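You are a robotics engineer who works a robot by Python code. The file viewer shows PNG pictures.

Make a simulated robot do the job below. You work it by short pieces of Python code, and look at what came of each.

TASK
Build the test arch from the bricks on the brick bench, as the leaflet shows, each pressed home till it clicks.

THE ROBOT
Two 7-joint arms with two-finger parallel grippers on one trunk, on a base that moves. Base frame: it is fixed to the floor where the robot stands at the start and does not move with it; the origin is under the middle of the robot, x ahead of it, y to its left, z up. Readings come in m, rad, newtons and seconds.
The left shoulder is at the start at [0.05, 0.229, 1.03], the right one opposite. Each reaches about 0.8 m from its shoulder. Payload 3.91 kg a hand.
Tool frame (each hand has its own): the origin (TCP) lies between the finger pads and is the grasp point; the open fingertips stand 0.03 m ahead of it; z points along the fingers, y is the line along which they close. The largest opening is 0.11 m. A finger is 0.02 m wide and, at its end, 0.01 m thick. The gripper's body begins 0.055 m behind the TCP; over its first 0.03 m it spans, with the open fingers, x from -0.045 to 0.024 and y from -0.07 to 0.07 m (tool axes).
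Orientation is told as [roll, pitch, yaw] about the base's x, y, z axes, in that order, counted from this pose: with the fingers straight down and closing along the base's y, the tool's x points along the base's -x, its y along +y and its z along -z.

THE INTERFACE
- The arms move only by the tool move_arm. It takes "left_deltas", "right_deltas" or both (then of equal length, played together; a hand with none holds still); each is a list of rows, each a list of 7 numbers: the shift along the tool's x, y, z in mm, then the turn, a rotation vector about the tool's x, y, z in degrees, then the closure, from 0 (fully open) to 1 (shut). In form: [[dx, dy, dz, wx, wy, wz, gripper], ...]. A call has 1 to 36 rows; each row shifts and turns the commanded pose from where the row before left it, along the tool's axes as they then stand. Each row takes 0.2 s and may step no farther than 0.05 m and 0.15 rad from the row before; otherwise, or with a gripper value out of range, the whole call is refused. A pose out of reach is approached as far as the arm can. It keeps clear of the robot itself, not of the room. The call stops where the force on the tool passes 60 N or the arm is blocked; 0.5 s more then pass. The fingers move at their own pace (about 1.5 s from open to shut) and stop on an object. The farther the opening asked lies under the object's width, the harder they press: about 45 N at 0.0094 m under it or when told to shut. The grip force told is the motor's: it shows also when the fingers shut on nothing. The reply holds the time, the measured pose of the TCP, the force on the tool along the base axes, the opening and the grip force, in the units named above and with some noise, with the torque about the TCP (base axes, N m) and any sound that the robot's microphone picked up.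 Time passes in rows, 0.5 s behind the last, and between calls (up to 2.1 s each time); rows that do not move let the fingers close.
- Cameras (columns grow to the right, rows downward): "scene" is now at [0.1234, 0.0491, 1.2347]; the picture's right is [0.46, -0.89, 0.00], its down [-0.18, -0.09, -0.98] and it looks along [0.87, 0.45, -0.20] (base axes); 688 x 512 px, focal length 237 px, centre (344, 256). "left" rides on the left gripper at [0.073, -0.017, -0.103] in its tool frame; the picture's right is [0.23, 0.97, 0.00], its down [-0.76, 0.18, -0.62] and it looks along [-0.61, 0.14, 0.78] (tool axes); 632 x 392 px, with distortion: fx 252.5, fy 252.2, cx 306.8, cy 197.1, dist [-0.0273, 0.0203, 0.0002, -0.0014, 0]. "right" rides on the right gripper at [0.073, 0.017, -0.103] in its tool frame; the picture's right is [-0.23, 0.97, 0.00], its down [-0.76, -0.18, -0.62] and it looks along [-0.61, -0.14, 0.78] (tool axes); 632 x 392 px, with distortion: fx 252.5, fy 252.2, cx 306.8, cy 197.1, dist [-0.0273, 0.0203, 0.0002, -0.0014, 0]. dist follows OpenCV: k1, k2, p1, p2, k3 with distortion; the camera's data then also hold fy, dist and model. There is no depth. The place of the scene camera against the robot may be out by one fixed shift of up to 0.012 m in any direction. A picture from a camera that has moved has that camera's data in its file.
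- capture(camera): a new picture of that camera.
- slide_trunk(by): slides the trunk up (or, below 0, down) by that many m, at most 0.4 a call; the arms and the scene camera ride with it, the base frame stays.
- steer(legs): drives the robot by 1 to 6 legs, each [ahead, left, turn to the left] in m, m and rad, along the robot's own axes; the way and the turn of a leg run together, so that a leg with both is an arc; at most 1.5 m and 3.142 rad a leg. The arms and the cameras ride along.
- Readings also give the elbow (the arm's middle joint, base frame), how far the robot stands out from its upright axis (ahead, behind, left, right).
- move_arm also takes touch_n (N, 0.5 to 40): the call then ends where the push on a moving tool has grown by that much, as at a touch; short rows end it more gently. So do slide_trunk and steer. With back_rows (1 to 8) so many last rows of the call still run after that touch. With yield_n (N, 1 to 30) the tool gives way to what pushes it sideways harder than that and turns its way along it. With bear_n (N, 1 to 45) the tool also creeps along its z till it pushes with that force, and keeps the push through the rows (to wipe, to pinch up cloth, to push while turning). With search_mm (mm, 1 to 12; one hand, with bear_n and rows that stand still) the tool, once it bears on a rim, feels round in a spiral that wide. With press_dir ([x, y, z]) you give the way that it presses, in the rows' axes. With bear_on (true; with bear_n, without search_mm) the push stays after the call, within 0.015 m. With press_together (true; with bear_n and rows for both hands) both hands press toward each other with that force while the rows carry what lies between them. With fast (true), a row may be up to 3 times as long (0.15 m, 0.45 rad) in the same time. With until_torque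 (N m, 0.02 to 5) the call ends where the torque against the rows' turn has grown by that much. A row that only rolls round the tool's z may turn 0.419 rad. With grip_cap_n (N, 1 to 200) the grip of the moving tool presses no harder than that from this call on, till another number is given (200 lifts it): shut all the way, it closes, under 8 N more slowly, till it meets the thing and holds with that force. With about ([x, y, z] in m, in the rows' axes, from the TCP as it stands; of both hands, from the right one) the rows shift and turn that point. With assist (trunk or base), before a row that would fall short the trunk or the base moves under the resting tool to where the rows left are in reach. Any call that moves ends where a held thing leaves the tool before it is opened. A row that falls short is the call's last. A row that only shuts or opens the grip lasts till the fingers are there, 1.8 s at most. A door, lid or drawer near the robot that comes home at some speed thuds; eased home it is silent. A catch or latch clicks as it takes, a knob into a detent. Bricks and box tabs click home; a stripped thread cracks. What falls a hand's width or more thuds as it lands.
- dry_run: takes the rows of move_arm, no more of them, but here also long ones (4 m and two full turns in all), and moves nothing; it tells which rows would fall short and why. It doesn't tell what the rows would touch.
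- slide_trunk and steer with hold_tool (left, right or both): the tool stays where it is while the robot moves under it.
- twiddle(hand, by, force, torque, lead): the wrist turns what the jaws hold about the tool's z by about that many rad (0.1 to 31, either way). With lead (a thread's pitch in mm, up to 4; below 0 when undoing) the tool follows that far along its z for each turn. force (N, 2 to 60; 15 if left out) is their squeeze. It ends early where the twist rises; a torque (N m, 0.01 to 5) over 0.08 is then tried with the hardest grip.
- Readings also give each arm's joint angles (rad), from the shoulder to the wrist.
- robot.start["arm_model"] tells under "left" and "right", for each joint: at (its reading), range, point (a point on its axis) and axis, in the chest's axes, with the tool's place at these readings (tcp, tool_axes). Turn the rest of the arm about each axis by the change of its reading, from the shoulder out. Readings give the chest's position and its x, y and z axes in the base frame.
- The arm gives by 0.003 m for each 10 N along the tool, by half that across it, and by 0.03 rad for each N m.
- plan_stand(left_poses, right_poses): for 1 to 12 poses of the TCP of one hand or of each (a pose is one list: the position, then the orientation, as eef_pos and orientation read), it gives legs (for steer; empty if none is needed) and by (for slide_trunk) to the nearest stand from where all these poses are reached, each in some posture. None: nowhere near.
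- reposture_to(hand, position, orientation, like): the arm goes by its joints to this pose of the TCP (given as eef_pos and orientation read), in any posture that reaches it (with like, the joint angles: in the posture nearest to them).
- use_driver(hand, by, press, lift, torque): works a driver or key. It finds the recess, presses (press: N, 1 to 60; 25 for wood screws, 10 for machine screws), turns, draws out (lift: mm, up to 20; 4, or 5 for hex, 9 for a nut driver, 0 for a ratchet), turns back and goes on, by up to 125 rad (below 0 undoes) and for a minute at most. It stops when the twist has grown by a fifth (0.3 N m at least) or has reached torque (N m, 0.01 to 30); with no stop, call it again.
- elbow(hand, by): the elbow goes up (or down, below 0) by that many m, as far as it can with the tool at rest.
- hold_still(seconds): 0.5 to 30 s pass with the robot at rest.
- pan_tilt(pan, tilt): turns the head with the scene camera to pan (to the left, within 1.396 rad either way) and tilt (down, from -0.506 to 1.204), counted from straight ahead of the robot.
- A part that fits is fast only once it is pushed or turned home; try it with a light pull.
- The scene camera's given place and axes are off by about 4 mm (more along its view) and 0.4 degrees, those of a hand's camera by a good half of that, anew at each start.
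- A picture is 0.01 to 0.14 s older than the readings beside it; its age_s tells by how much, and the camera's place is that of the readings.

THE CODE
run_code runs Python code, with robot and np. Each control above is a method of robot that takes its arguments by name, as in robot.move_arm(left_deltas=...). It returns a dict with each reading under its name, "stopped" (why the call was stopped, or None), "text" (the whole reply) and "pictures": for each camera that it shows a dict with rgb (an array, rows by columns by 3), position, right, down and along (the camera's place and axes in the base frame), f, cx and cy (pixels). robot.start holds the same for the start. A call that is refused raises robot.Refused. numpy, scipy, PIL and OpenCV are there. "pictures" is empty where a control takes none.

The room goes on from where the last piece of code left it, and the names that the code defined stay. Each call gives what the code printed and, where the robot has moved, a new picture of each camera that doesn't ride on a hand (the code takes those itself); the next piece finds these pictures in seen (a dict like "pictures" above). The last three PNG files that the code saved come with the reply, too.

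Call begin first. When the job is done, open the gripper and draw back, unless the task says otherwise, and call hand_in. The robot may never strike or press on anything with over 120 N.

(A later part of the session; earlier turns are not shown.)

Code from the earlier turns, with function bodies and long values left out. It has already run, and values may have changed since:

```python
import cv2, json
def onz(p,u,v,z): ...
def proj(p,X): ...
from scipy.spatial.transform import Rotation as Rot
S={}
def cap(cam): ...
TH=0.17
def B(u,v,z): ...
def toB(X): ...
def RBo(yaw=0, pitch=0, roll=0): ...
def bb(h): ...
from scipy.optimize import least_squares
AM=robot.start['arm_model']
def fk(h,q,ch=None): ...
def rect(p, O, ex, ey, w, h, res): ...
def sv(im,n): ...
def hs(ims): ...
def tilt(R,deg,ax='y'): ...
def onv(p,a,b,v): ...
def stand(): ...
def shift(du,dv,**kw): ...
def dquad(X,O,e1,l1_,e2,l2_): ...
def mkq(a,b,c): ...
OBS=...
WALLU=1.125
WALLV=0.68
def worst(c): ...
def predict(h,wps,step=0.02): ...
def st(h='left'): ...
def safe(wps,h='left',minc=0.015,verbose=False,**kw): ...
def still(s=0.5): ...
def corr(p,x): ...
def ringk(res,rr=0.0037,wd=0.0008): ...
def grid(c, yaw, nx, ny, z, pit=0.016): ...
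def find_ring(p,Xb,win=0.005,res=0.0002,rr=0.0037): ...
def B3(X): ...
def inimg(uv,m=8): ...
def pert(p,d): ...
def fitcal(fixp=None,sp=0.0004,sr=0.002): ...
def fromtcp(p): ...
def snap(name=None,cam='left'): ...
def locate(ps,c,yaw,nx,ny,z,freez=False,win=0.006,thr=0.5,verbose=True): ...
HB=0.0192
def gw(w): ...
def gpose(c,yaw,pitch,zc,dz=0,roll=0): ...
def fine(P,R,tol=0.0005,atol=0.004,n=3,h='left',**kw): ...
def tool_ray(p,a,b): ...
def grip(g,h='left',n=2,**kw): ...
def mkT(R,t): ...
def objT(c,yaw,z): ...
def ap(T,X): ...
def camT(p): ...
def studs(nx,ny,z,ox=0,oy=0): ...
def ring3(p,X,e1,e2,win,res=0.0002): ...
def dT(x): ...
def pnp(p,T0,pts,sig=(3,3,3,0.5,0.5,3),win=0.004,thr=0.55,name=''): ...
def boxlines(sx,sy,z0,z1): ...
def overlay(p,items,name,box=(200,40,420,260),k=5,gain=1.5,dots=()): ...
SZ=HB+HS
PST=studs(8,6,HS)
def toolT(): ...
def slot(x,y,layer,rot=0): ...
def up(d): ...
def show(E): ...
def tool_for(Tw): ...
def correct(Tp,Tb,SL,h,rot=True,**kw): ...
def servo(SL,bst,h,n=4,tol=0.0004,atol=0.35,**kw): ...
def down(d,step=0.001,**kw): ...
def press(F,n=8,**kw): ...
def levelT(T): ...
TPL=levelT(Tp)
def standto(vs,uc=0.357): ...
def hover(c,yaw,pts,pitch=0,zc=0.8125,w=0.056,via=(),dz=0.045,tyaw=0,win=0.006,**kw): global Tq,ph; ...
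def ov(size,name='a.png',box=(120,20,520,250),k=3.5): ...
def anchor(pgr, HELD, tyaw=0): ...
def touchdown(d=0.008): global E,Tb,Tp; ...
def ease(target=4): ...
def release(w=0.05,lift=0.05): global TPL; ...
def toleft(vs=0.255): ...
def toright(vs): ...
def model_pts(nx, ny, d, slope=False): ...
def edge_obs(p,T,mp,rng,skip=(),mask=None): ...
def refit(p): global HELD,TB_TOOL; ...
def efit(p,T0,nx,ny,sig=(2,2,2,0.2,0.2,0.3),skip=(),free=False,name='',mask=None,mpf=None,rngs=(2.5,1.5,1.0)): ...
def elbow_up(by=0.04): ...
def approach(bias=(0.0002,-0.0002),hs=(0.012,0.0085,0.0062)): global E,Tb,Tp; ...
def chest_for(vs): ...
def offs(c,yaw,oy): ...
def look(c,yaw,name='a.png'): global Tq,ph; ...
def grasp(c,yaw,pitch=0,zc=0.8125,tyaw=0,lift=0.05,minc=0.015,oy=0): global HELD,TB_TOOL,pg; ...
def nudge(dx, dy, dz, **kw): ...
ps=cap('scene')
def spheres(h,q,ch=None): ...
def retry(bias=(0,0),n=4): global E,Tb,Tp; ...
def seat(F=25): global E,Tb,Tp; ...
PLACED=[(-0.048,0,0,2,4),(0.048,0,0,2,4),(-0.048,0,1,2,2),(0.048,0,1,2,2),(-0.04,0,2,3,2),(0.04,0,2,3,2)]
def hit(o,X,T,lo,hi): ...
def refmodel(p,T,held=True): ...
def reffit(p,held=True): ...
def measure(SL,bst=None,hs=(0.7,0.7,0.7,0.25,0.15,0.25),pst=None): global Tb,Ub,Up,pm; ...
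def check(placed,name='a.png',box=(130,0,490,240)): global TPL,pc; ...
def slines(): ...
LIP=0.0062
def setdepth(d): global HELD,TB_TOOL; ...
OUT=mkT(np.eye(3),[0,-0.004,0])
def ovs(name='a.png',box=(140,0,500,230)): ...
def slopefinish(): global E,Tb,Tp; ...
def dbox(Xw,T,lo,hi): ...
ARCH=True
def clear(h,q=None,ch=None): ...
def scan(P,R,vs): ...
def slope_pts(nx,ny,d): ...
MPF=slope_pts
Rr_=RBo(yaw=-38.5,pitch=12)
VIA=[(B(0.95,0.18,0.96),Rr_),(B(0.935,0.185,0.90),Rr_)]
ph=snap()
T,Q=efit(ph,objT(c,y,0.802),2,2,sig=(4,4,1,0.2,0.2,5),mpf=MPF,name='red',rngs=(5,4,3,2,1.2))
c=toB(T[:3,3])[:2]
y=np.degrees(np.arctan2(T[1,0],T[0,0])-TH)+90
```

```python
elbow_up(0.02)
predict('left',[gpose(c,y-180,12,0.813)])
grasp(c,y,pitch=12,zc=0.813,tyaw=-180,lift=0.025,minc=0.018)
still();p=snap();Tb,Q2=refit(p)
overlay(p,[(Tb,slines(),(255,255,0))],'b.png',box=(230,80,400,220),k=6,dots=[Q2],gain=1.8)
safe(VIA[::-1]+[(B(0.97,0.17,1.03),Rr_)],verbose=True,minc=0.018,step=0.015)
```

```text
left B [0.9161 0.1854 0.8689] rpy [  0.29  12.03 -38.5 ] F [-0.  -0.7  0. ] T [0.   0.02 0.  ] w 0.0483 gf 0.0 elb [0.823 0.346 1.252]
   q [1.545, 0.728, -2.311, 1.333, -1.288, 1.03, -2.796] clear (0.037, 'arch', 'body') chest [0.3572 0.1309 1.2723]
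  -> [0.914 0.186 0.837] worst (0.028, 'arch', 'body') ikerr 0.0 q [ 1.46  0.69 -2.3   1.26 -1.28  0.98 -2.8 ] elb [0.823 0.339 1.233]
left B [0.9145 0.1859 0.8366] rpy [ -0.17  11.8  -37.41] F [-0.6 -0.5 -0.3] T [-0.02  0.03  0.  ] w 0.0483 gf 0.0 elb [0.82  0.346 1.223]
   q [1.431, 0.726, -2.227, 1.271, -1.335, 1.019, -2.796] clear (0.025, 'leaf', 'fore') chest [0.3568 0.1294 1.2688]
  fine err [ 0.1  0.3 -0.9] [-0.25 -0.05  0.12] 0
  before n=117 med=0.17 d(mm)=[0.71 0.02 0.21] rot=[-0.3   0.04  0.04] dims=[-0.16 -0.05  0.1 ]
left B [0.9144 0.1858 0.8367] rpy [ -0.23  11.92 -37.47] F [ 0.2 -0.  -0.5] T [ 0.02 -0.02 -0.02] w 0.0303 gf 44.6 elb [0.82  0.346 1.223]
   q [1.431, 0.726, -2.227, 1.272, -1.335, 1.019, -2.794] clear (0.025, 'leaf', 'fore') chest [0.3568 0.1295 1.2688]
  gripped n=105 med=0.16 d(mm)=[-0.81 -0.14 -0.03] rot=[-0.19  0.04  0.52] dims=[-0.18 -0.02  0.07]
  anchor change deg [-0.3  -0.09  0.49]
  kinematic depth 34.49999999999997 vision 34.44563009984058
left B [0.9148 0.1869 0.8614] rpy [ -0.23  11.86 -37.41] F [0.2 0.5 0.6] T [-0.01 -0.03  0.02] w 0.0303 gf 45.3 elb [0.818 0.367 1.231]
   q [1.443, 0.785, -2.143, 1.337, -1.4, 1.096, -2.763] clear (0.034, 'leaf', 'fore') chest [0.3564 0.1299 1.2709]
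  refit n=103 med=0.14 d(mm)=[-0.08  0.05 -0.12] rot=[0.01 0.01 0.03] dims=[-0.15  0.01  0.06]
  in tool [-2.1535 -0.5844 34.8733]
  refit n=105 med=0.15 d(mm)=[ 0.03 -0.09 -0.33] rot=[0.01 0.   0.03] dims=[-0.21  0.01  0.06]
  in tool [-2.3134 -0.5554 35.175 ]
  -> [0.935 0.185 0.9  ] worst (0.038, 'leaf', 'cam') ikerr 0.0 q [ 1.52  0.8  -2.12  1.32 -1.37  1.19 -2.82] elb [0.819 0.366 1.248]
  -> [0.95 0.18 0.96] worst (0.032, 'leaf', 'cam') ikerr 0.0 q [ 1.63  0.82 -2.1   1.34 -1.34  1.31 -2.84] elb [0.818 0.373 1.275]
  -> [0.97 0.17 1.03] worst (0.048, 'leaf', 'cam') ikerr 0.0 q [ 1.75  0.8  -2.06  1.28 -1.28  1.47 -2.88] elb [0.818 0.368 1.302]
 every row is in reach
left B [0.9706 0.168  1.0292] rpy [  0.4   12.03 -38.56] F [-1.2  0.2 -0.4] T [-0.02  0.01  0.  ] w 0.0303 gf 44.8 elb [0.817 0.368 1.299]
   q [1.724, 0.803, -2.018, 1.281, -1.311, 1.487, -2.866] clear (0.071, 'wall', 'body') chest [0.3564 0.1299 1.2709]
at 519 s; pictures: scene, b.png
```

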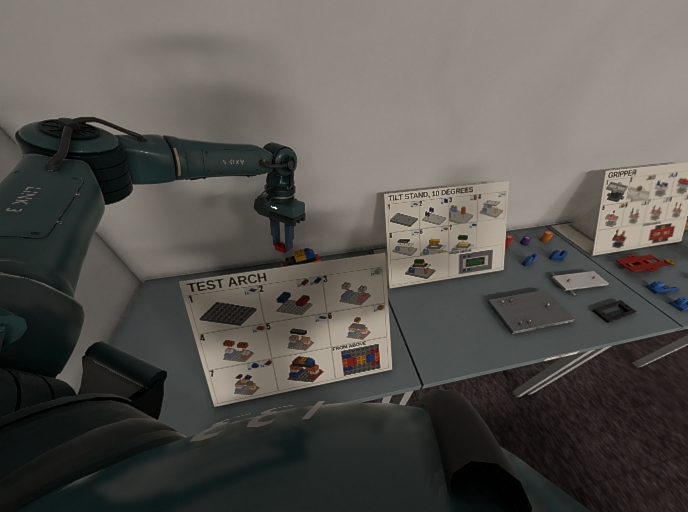

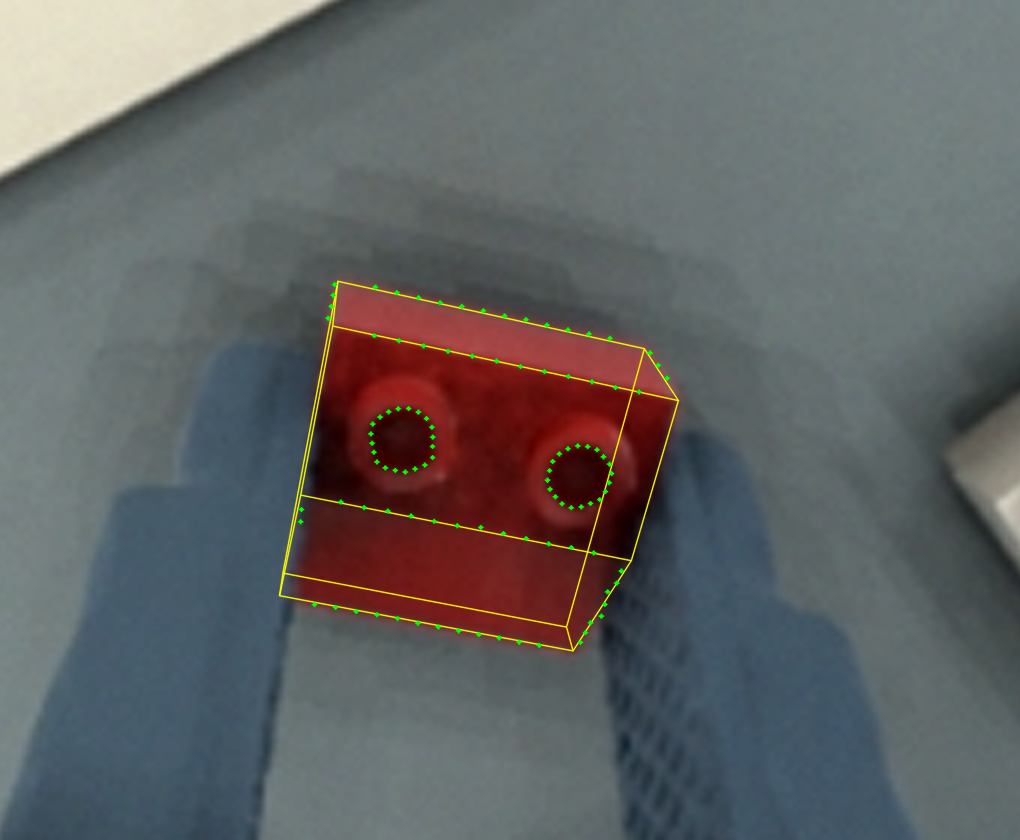

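```python
ARCH=False
SL=slot(-0.032,0,4,-90)
HS_=(0.5,0.5,0.4,0.15,0.1,0.2);measure.__defaults__=(None,HS_,None)
safe([(B(0.99,0.18,1.04),RBo(yaw=35,pitch=12)),tool_for(up(0.09)@TPL@SL@OUT),tool_for(up(0.032)@TPL@SL@OUT)],verbose=True,minc=0.012,astep=0.12);still()
VERB=True;Tp,Tb,E=measure(SL);VERB=False
ovs()
```

```text
-> [0.99 0.18 1.04] worst (0.051, 'wall', 'body') ikerr 0.0 q [ 1.76  0.91 -2.03  1.25 -1.15  1.34 -1.77] elb [0.809 0.401 1.299]
  -> [1.034 0.178 1.009] worst (0.03, 'wall', 'cam') ikerr 0.0 q [ 1.75  0.9  -2.14  1.21 -1.17  1.04 -0.67] elb [0.81  0.398 1.296]
  -> [1.034 0.178 0.951] worst (0.03, 'wall', 'cam') ikerr 0.0 q [ 1.61  0.86 -2.14  1.14 -1.15  0.94 -0.72] elb [0.815 0.384 1.269]
 every row is in reach
left B [1.0327 0.1782 0.9526] rpy [  0.46  11.86 101.3 ] F [-0.2 -1.2  0.4] T [ 0.03 -0.02  0.  ] w 0.0303 gf 45.1 elb [0.816 0.387 1.267]
   q [1.621, 0.86, -2.147, 1.145, -1.138, 0.942, -0.714] clear (0.03, 'wall', 'cam') chest [0.3571 0.1312 1.2687]
  plate(rings) n=17 rms=0.13 med=0.09 d(mm)=[-1.71 -0.4   0.9 ] rot=[ 0.02  0.22 -0.16]
  plate(25 holes) n=235 med=0.23 d(mm)=[-0.03  0.04 -0.34] rot=[0.04 0.18 0.03] dims=[ 0.    0.   -0.08]
  brick n=102 med=0.17 d(mm)=[ 0.13 -0.    0.01] rot=[0.11 0.03 0.03] dims=[-0.18  0.02  0.1 ]
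  brick vs slot xyz(mm) [-0.13 -3.71 34.28] rot(deg) [ 0.19 -0.4   0.31] n 235 102
at 524 s; pictures: scene, a.png
```

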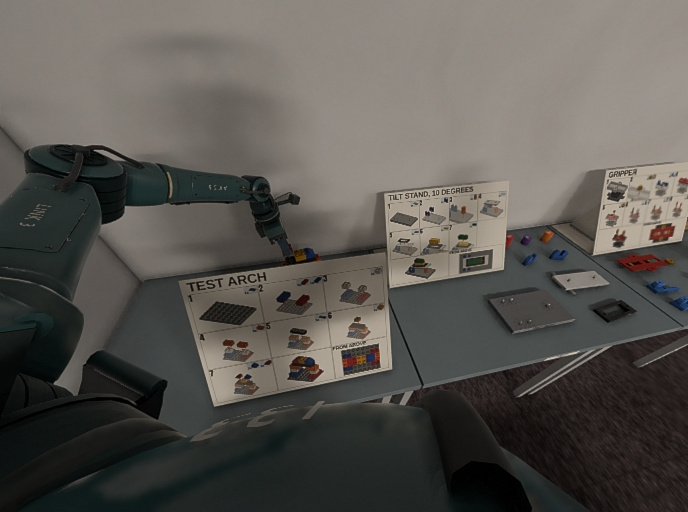

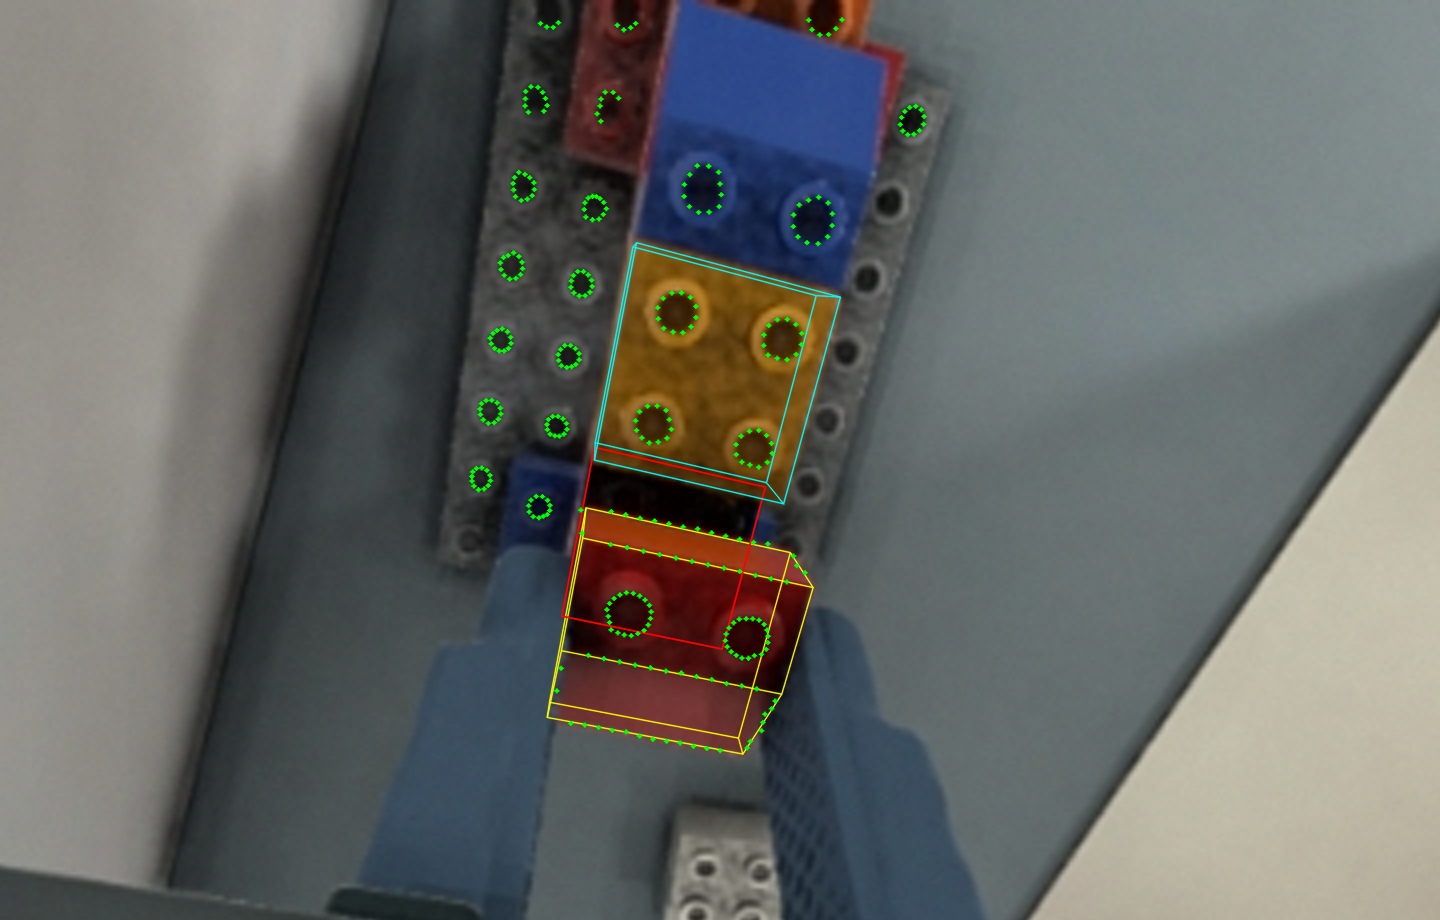

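```python
refit(pm);SKIP=('top1','top3','bot2','ver1','ver3')
r=correct(Tp,Tb,SL@mkT(np.eye(3),[0,-0.003,0]),0.016,step=0.003,touch_n=3);s1=r['stopped'];still();Tp,Tb,E=measure(SL)
if not s1:
    r=nudge(-0.7*E[0,3],-0.7*(E[1,3]+0.002),0.0075-E[2,3],step=0.002,touch_n=3);s1=r['stopped'];still();Tp,Tb,E=measure(SL)
if not s1: print(slopefinish())
ovs()
```

```text
refit n=101 med=0.16 d(mm)=[ 0.15 -0.06 -0.07] rot=[0.01 0.   0.01] dims=[-0.17  0.02  0.1 ]
  in tool [-2.3852 -0.401  35.2312]
  brick vs slot xyz(mm) [-0.31 -2.78 13.52] rot(deg) [0.2  0.01 0.32] n 211 88
  brick vs slot xyz(mm) [-0.46 -2.47  7.82] rot(deg) [ 0.15 -0.01  0.39] n 188 85
  brick vs slot xyz(mm) [ 0.35 -0.56  6.4 ] rot(deg) [-0.22  0.17 -0.22] n 202 75
  >> stopped in row 7 (left hand): the force on the tool changed by as much as was asked; the commanded pose now lies on the row's line, as far along as the tool got
STOP stopped in row 7 (left hand): the force on the tool changed by as much as was asked; the commanded pose now lies on the row's line, as far along as the tool got
  brick vs slot xyz(mm) [-0.31 -0.06  3.16] rot(deg) [-0.29  0.21 -0.26] n 189 80
left B [1.034  0.1751 0.922 ] rpy [ -0.23  11.46 100.61] F [ 1.1 -0.1 -0.8] T [0.02 0.01 0.02] w 0.0303 gf 45.0 elb [0.817 0.371 1.252]
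   q [1.546, 0.822, -2.136, 1.094, -1.141, 0.892, -0.735] clear (0.032, 'wall', 'cam') chest [0.357  0.1312 1.2687]
left B [1.0339 0.1752 0.9215] rpy [ -0.34  11.75 100.73] F [-2.5  2.1 10.9] T [-0.    0.03 -0.02] w 0.0303 gf 45.0 elb [0.82  0.375 1.252]
   q [1.539, 0.82, -2.131, 1.086, -1.138, 0.89, -0.74] clear (0.032, 'wall', 'cam') chest [0.3552 0.1304 1.2701]
  brick vs slot xyz(mm) [-0.29 -0.03  2.63] rot(deg) [-0.16  0.29 -0.09] n 192 82
  >> heard: click
left B [1.0339 0.1756 0.9185] rpy [ -0.29  11.8  100.67] F [-4.8  4.1 25.6] T [ 0.09  0.2  -0.04] w 0.0303 gf 45.6 elb [0.82  0.372 1.249]
   q [1.524, 0.812, -2.122, 1.065, -1.133, 0.89, -0.752] clear (0.031, 'wall', 'cam') chest [0.3537 0.1295 1.2679]
  brick vs slot xyz(mm) [-0.32  0.07 -0.06] rot(deg) [-0.11  0.36 -0.1 ] n 188 81
True
at 535 s; pictures: scene, a.png
```

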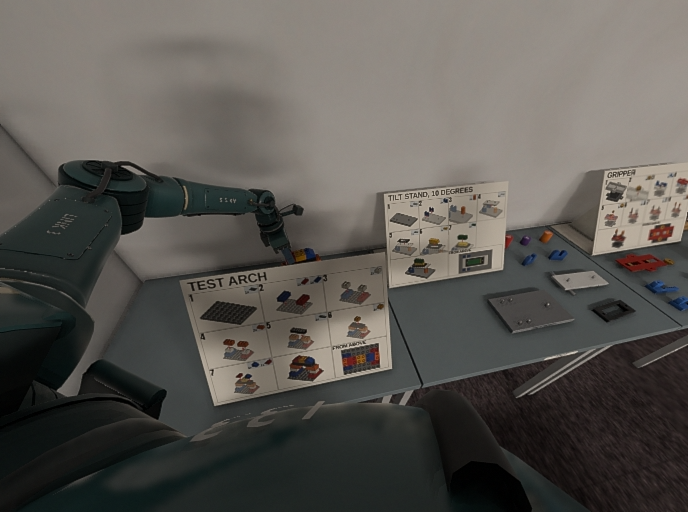

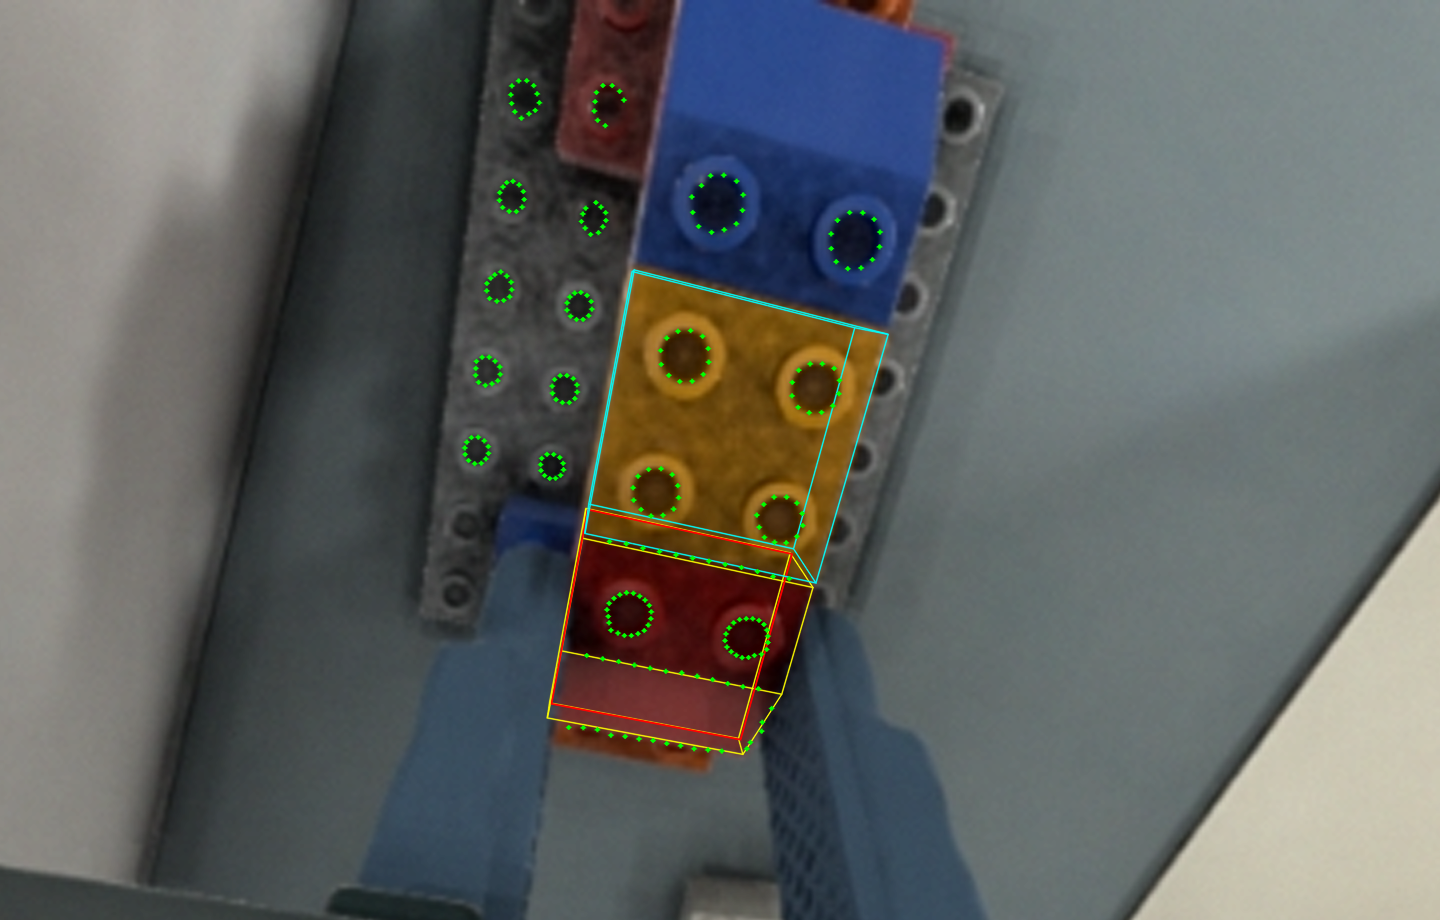

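```python
release(lift=0.06);ARCH=True
PLACED+=[(-0.024,0,4,1,2)]
PREF=np.vstack([PST,studs(2,4,SZ,-0.048),studs(2,4,SZ,0.048),studs(1,2,SZ+2*HB,-0.056),studs(1,2,SZ+2*HB,0.056),studs(4,2,SZ+4*HB)])
safe([(B(1.02,0.17,1.04),RBo(yaw=60,pitch=8)),(B(1.03,0.14,1.04),RBo(yaw=11,pitch=10))],g=gw(0.11),astep=0.13,verbose=True)
still();pt=snap()
sv(rect(pt,ap(TPL,[-0.09,0.07,0.06]),TPL[:3,0],-TPL[:3,1],0.18,0.14,0.00018),'b.png')
safe([(B(1.02,0.13,1.0),RBo(yaw=11,pitch=-15)),(B(1.02,0.135,0.955),RBo(yaw=11,pitch=-33))],verbose=True)
still();pf=snap();Tp,Q=reffit(pf,held=False)
im=rect(pf,ap(Tp,[-0.085,-0.0156,0.125]),Tp[:3,0],-Tp[:3,2],0.17,0.16,0.00016);im=np.clip(im*1.4,0,255).astype(np.uint8)
for l in range(6):
    yy=int((0.125-0.0008-l*HB)/0.00016);cv2.line(im,(0,yy),(110,yy),(0,255,0),1);cv2.line(im,(950,yy),(1062,yy),(0,255,0),1)
sv(im,'a.png')
print(toB(Tp[:3,3]))
```

```text
F [-5.1  4.8 25.4] pos [1.0339 0.1756 0.9185]
  F [ 1.3 -1.1  9.6] pos [1.0341 0.1754 0.9185]
  F [ 0.3 -1.   6.7] pos [1.0337 0.1754 0.9185]
  F [1.4 0.1 5.3] pos [1.0337 0.1754 0.9185]
left B [1.0339 0.1751 0.9762] rpy [ -0.46  11.75 100.67] F [ 0.5 -0.6  0.1] T [ 0.02 -0.02 -0.02] w 0.0501 gf 0.0 elb [0.813 0.393 1.281]
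   q [1.667, 0.883, -2.122, 1.192, -1.189, 0.988, -0.675] clear (0.033, 'wall', 'cam') chest [0.3567 0.1307 1.2682]
  -> [1.02 0.17 1.04] worst (0.028, 'wall', 'body') ikerr 0.0 q [ 1.76  0.86 -2.05  1.17 -1.18  1.28 -1.35] elb [0.814 0.385 1.3  ]
  -> [1.03 0.14 1.04] worst (0.018, 'wall', 'fore') ikerr 0.0 q [ 1.67  0.66 -1.97  0.87 -1.15  1.47 -2.27] elb [0.826 0.323 1.285]
 every row is in reach
left B [1.0295 0.1386 1.039 ] rpy [ 0.11 10.71 10.66] F [-0.3  0.5 -0.2] T [0.01 0.03 0.  ] w 0.1098 gf 0.1 elb [0.827 0.321 1.281]
   q [1.656, 0.653, -1.955, 0.857, -1.154, 1.489, -2.279] clear (0.017, 'wall', 'fore') chest [0.3556 0.1296 1.2681]
  -> [1.02 0.13 1.  ] worst (0.04, 'wall', 'body') ikerr 0.0 q [ 1.73  0.76 -2.11  1.37 -1.64  1.11 -1.77] elb [0.82  0.355 1.294]
  -> [1.02  0.135 0.955] worst (0.02, 'arch', 'finger') ikerr 0.0 q [ 1.66  0.74 -2.22  1.52 -2.14  1.03 -1.32] elb [0.822 0.349 1.277]
 every row is in reach
left B [1.0192 0.1367 0.9555] rpy [ -0.23 -33.35  11.06] F [ 0.7 -0.5 -0.1] T [ 0.05 -0.03  0.  ] w 0.1098 gf 0.0 elb [0.824 0.357 1.271]
   q [1.625, 0.759, -2.166, 1.529, -2.178, 1.054, -1.321] clear (0.02, 'arch', 'finger') chest [0.3565 0.1305 1.2695]
  plate(rings) n=12 rms=0.09 med=0.05 d(mm)=[ 0.34 -4.02  0.56] rot=[ 0.11 -0.01 -0.09]
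  plate(36 holes) n=221 med=0.10 d(mm)=[-0.03  0.03  0.16] rot=[ 0.11 -0.02 -0.11] dims=[ 0.    0.   -0.13]
[1.039  0.1365 0.8082]
at 548 s; pictures: scene, b.png, a.png
```

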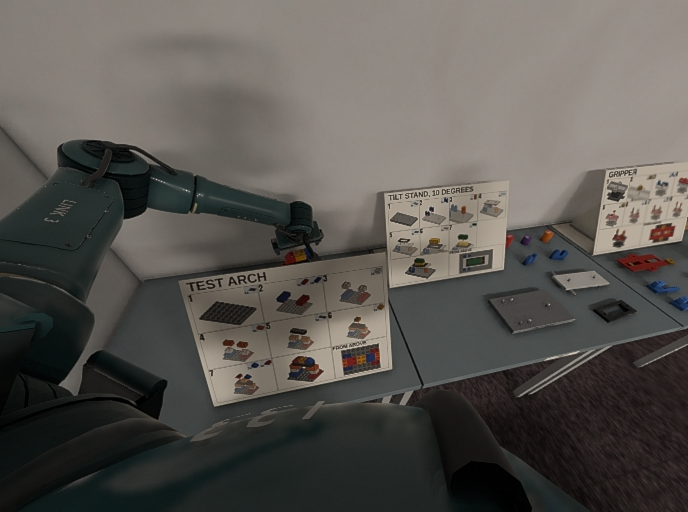

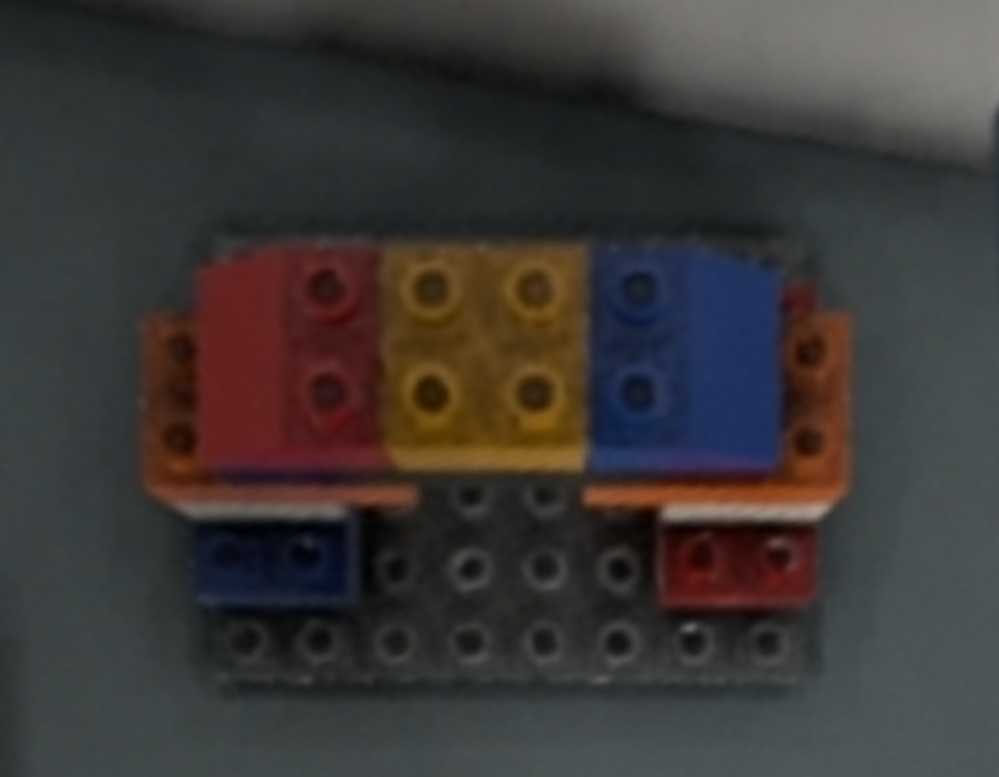

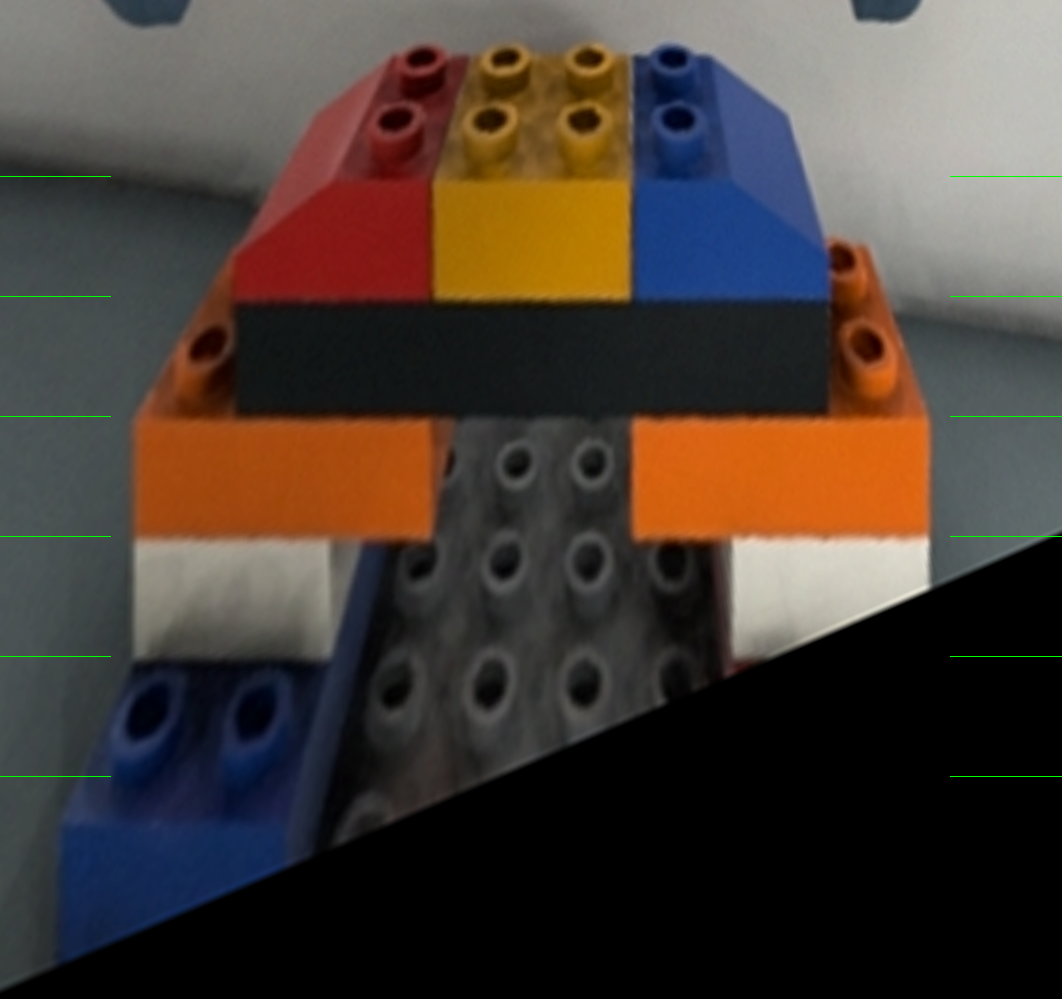

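```python
safe([(B(1.02,0.135,1.02),RBo(yaw=11,pitch=-20)),(B(0.97,0.20,1.18),RBo(yaw=10))])
still();pe=snap('a.png')
MPF=None
T,Q=efit(pe,objT((0.961,0.265),15.4,0.802),2,3,sig=(4,4,1,0.2,0.2,5),name='spare white',rngs=(3,2,1.2));print(toB(T[:3,3]))
safe([(B(0.82,0.33,1.25),RBo(yaw=0))])
shift(-0.10,-0.03)
still(1.0);st();bb('right')
robot.pan_tilt(pan=0.6,tilt=0.7)
ps=cap('scene')
im=ps['rgb'].copy()
for X in(B(0.826,0.359,1.071),B(0.8224,-0.0637,1.068),B(0.674,-0.061,0.806),B(0.6253,-0.1252,0.8)):
    uv=proj(ps,X)[0];cv2.circle(im,(int(round(uv[0])),int(round(uv[1]))),3,(0,255,0),1)
sv(cv2.resize(im,None,fx=2,fy=2,interpolation=cv2.INTER_CUBIC),'b.png')
```

```text
left B [0.9719 0.1988 1.183 ] rpy [ 0.29  0.11 10.14] F [ 0.3 -0.4 -0.8] T [ 0.01  0.04 -0.01] w 0.1098 gf 0.0 elb [0.786 0.432 1.348]
   q [2.021, 1.004, -1.901, 1.475, -1.342, 1.655, -1.991] clear (0.099, 'wall', 'body') chest [0.3563 0.1301 1.2708]
  spare white n=158 med=0.12 d(mm)=[ 2.67 -1.58 -0.08] rot=[0.02 0.07 0.52] dims=[-0.12 -0.01 -0.49]
[0.9602 0.262  0.8019]
  -> [0.82 0.33 1.25] worst (0.064, 'lwall', 'upper') ikerr 0.0115 q [ 2.96  1.49 -2.42  2.05 -1.22  2.   -2.02] elb [0.691 0.556 1.307]
 left hand would fall short: row 5 (row 5: joint 1, 6 at its end (1 is at the shoulder); short by 0.007 m and 0.0 rad; another posture of the arm reaches the last pose; with assist the robot looks for a place from which the rows are in reach)
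Traceback (most recent call last):
  File "code96", line 6, in <module>
    safe([(B(0.82,0.33,1.25),RBo(yaw=0))])
    ~~~~^^^^^^^^^^^^^^^^^^^^^^^^^^^^^^^^^^
  File "code24", line 16, in safe
    if not ok: raise RuntimeError('not safe')
               ^^^^^^^^^^^^^^^^^^^^^^^^^^^^^^
RuntimeError: not safe
at 551 s; pictures: scene, a.png
```

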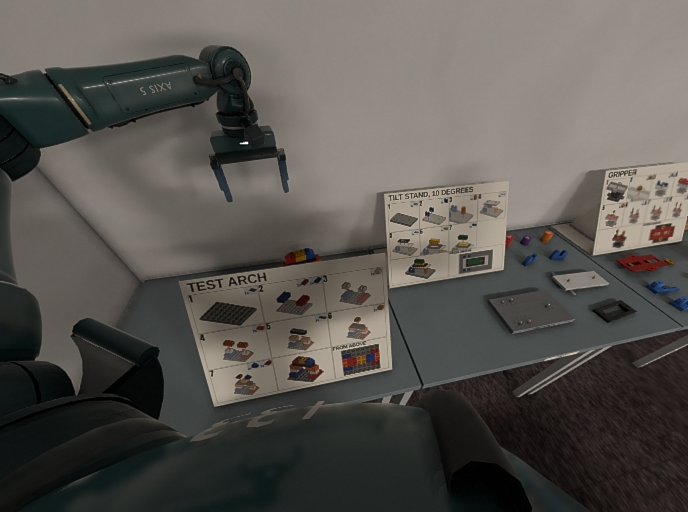

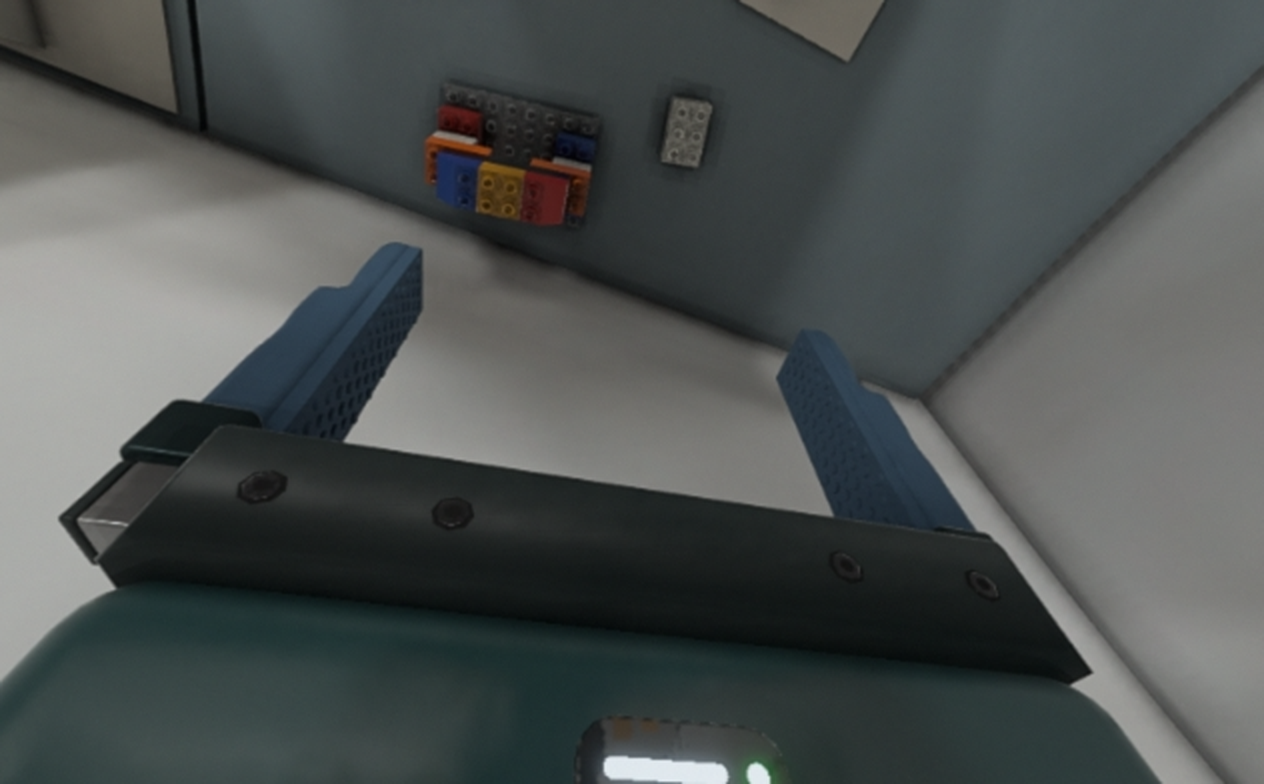

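```python
shift(-0.08,-0.02)
still(1.0);st();bb('right')
robot.pan_tilt(pan=0.6,tilt=0.7)
ps=cap('scene')
im=ps['rgb'].copy()
for X in(B(0.826,0.359,1.071),B(0.8224,-0.0637,1.068),B(0.674,-0.061,0.806),B(0.6253,-0.1252,0.8)):
    uv=proj(ps,X)[0];cv2.circle(im,(int(round(uv[0])),int(round(uv[1]))),3,(0,255,0),1)
sv(cv2.resize(im,None,fx=2,fy=2,interpolation=cv2.INTER_CUBIC),'b.png')
snap('a.png');
```

```text
chest [0.3564 0.1301 1.2709] heading -30.5 Lshoulder [0.5159 0.3019 1.2709] out [0.55, 0.295, 0.545, 0.596]
None
chest [0.2769 0.1096 1.2698] heading -30.5 Lshoulder [0.4364 0.2814 1.2699] out [0.55, 0.295, 0.545, 0.597]
left B [0.8917 0.1775 1.1828] rpy [ 0.34 -0.06 10.03] F [-0.4 -0.2  0. ] T [ 0.05  0.   -0.04] w 0.1098 gf 0.0 elb [0.71  0.411 1.344]
   q [2.021, 1.002, -1.901, 1.473, -1.344, 1.653, -1.991] clear (0.092, 'leaf', 'finger') chest [0.2773 0.1097 1.2698]
right B [ 0.3486 -0.3997  1.1797] rpy [  0.06 -14.84  89.21] F [-0.1  0.7 -0.2] T [ 0.03  0.01 -0.02] w 0.1102 gf 0.1 elb [ 0.065 -0.388  1.277]
at 554 s; pictures: scene, b.png, a.png
```

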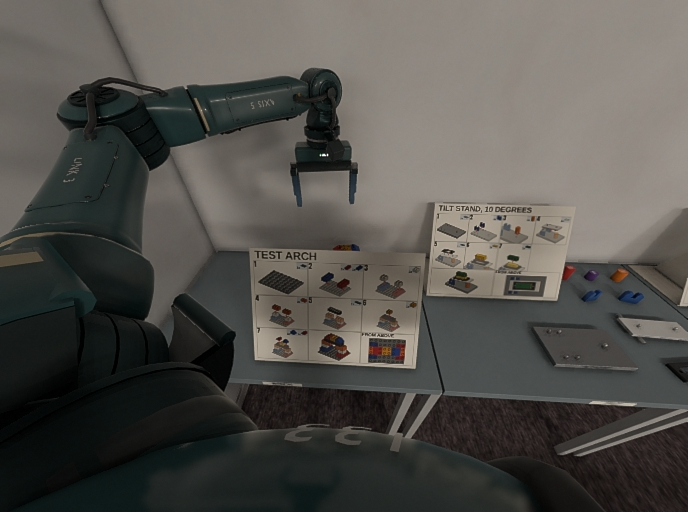

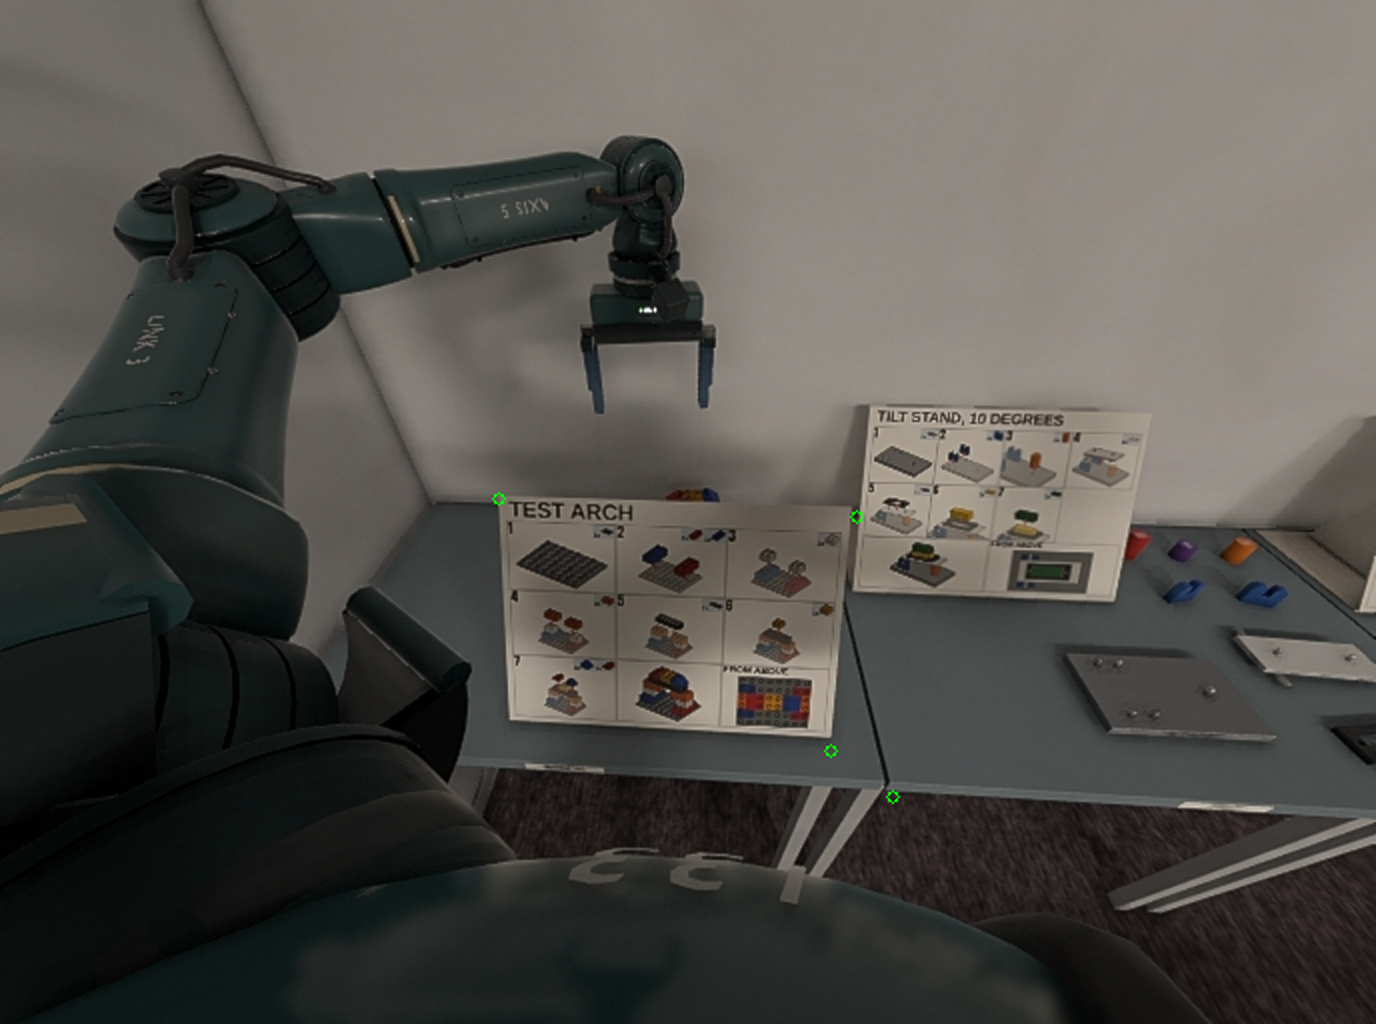

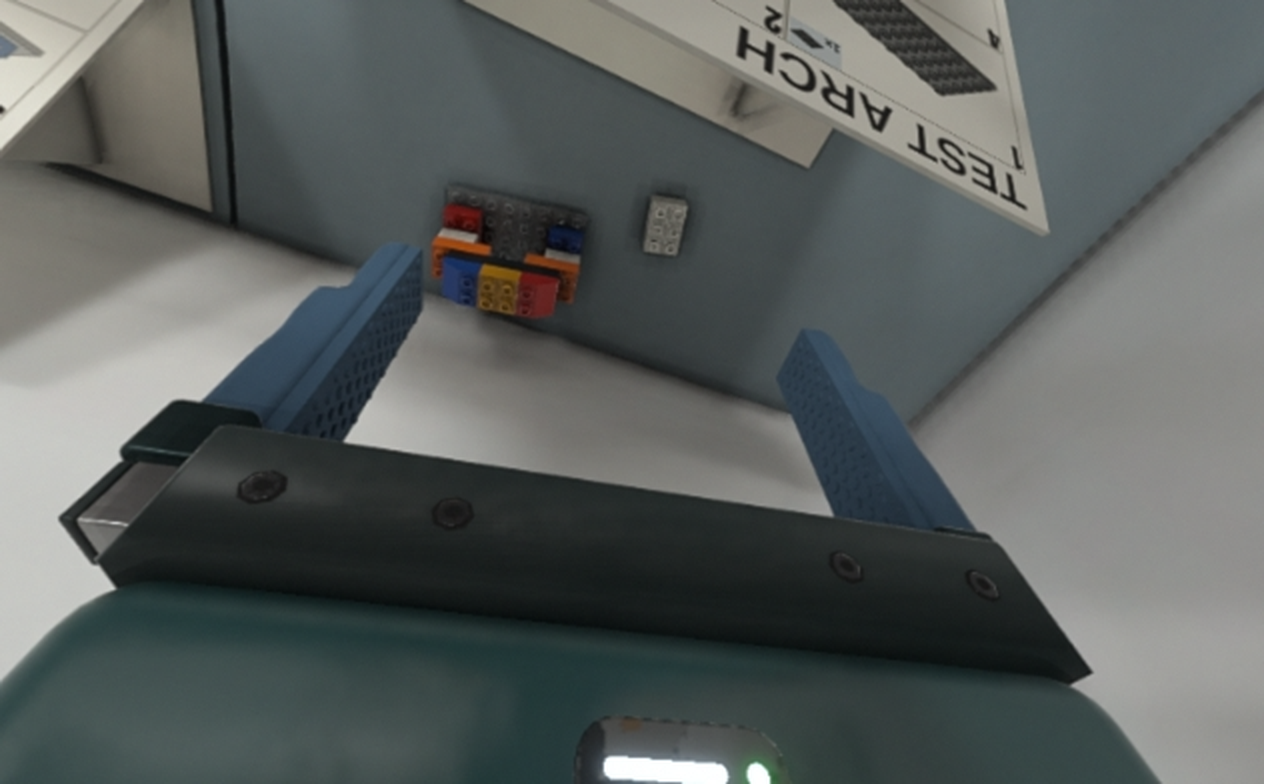

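Request:
hand_in()

```text
Handed in.
```

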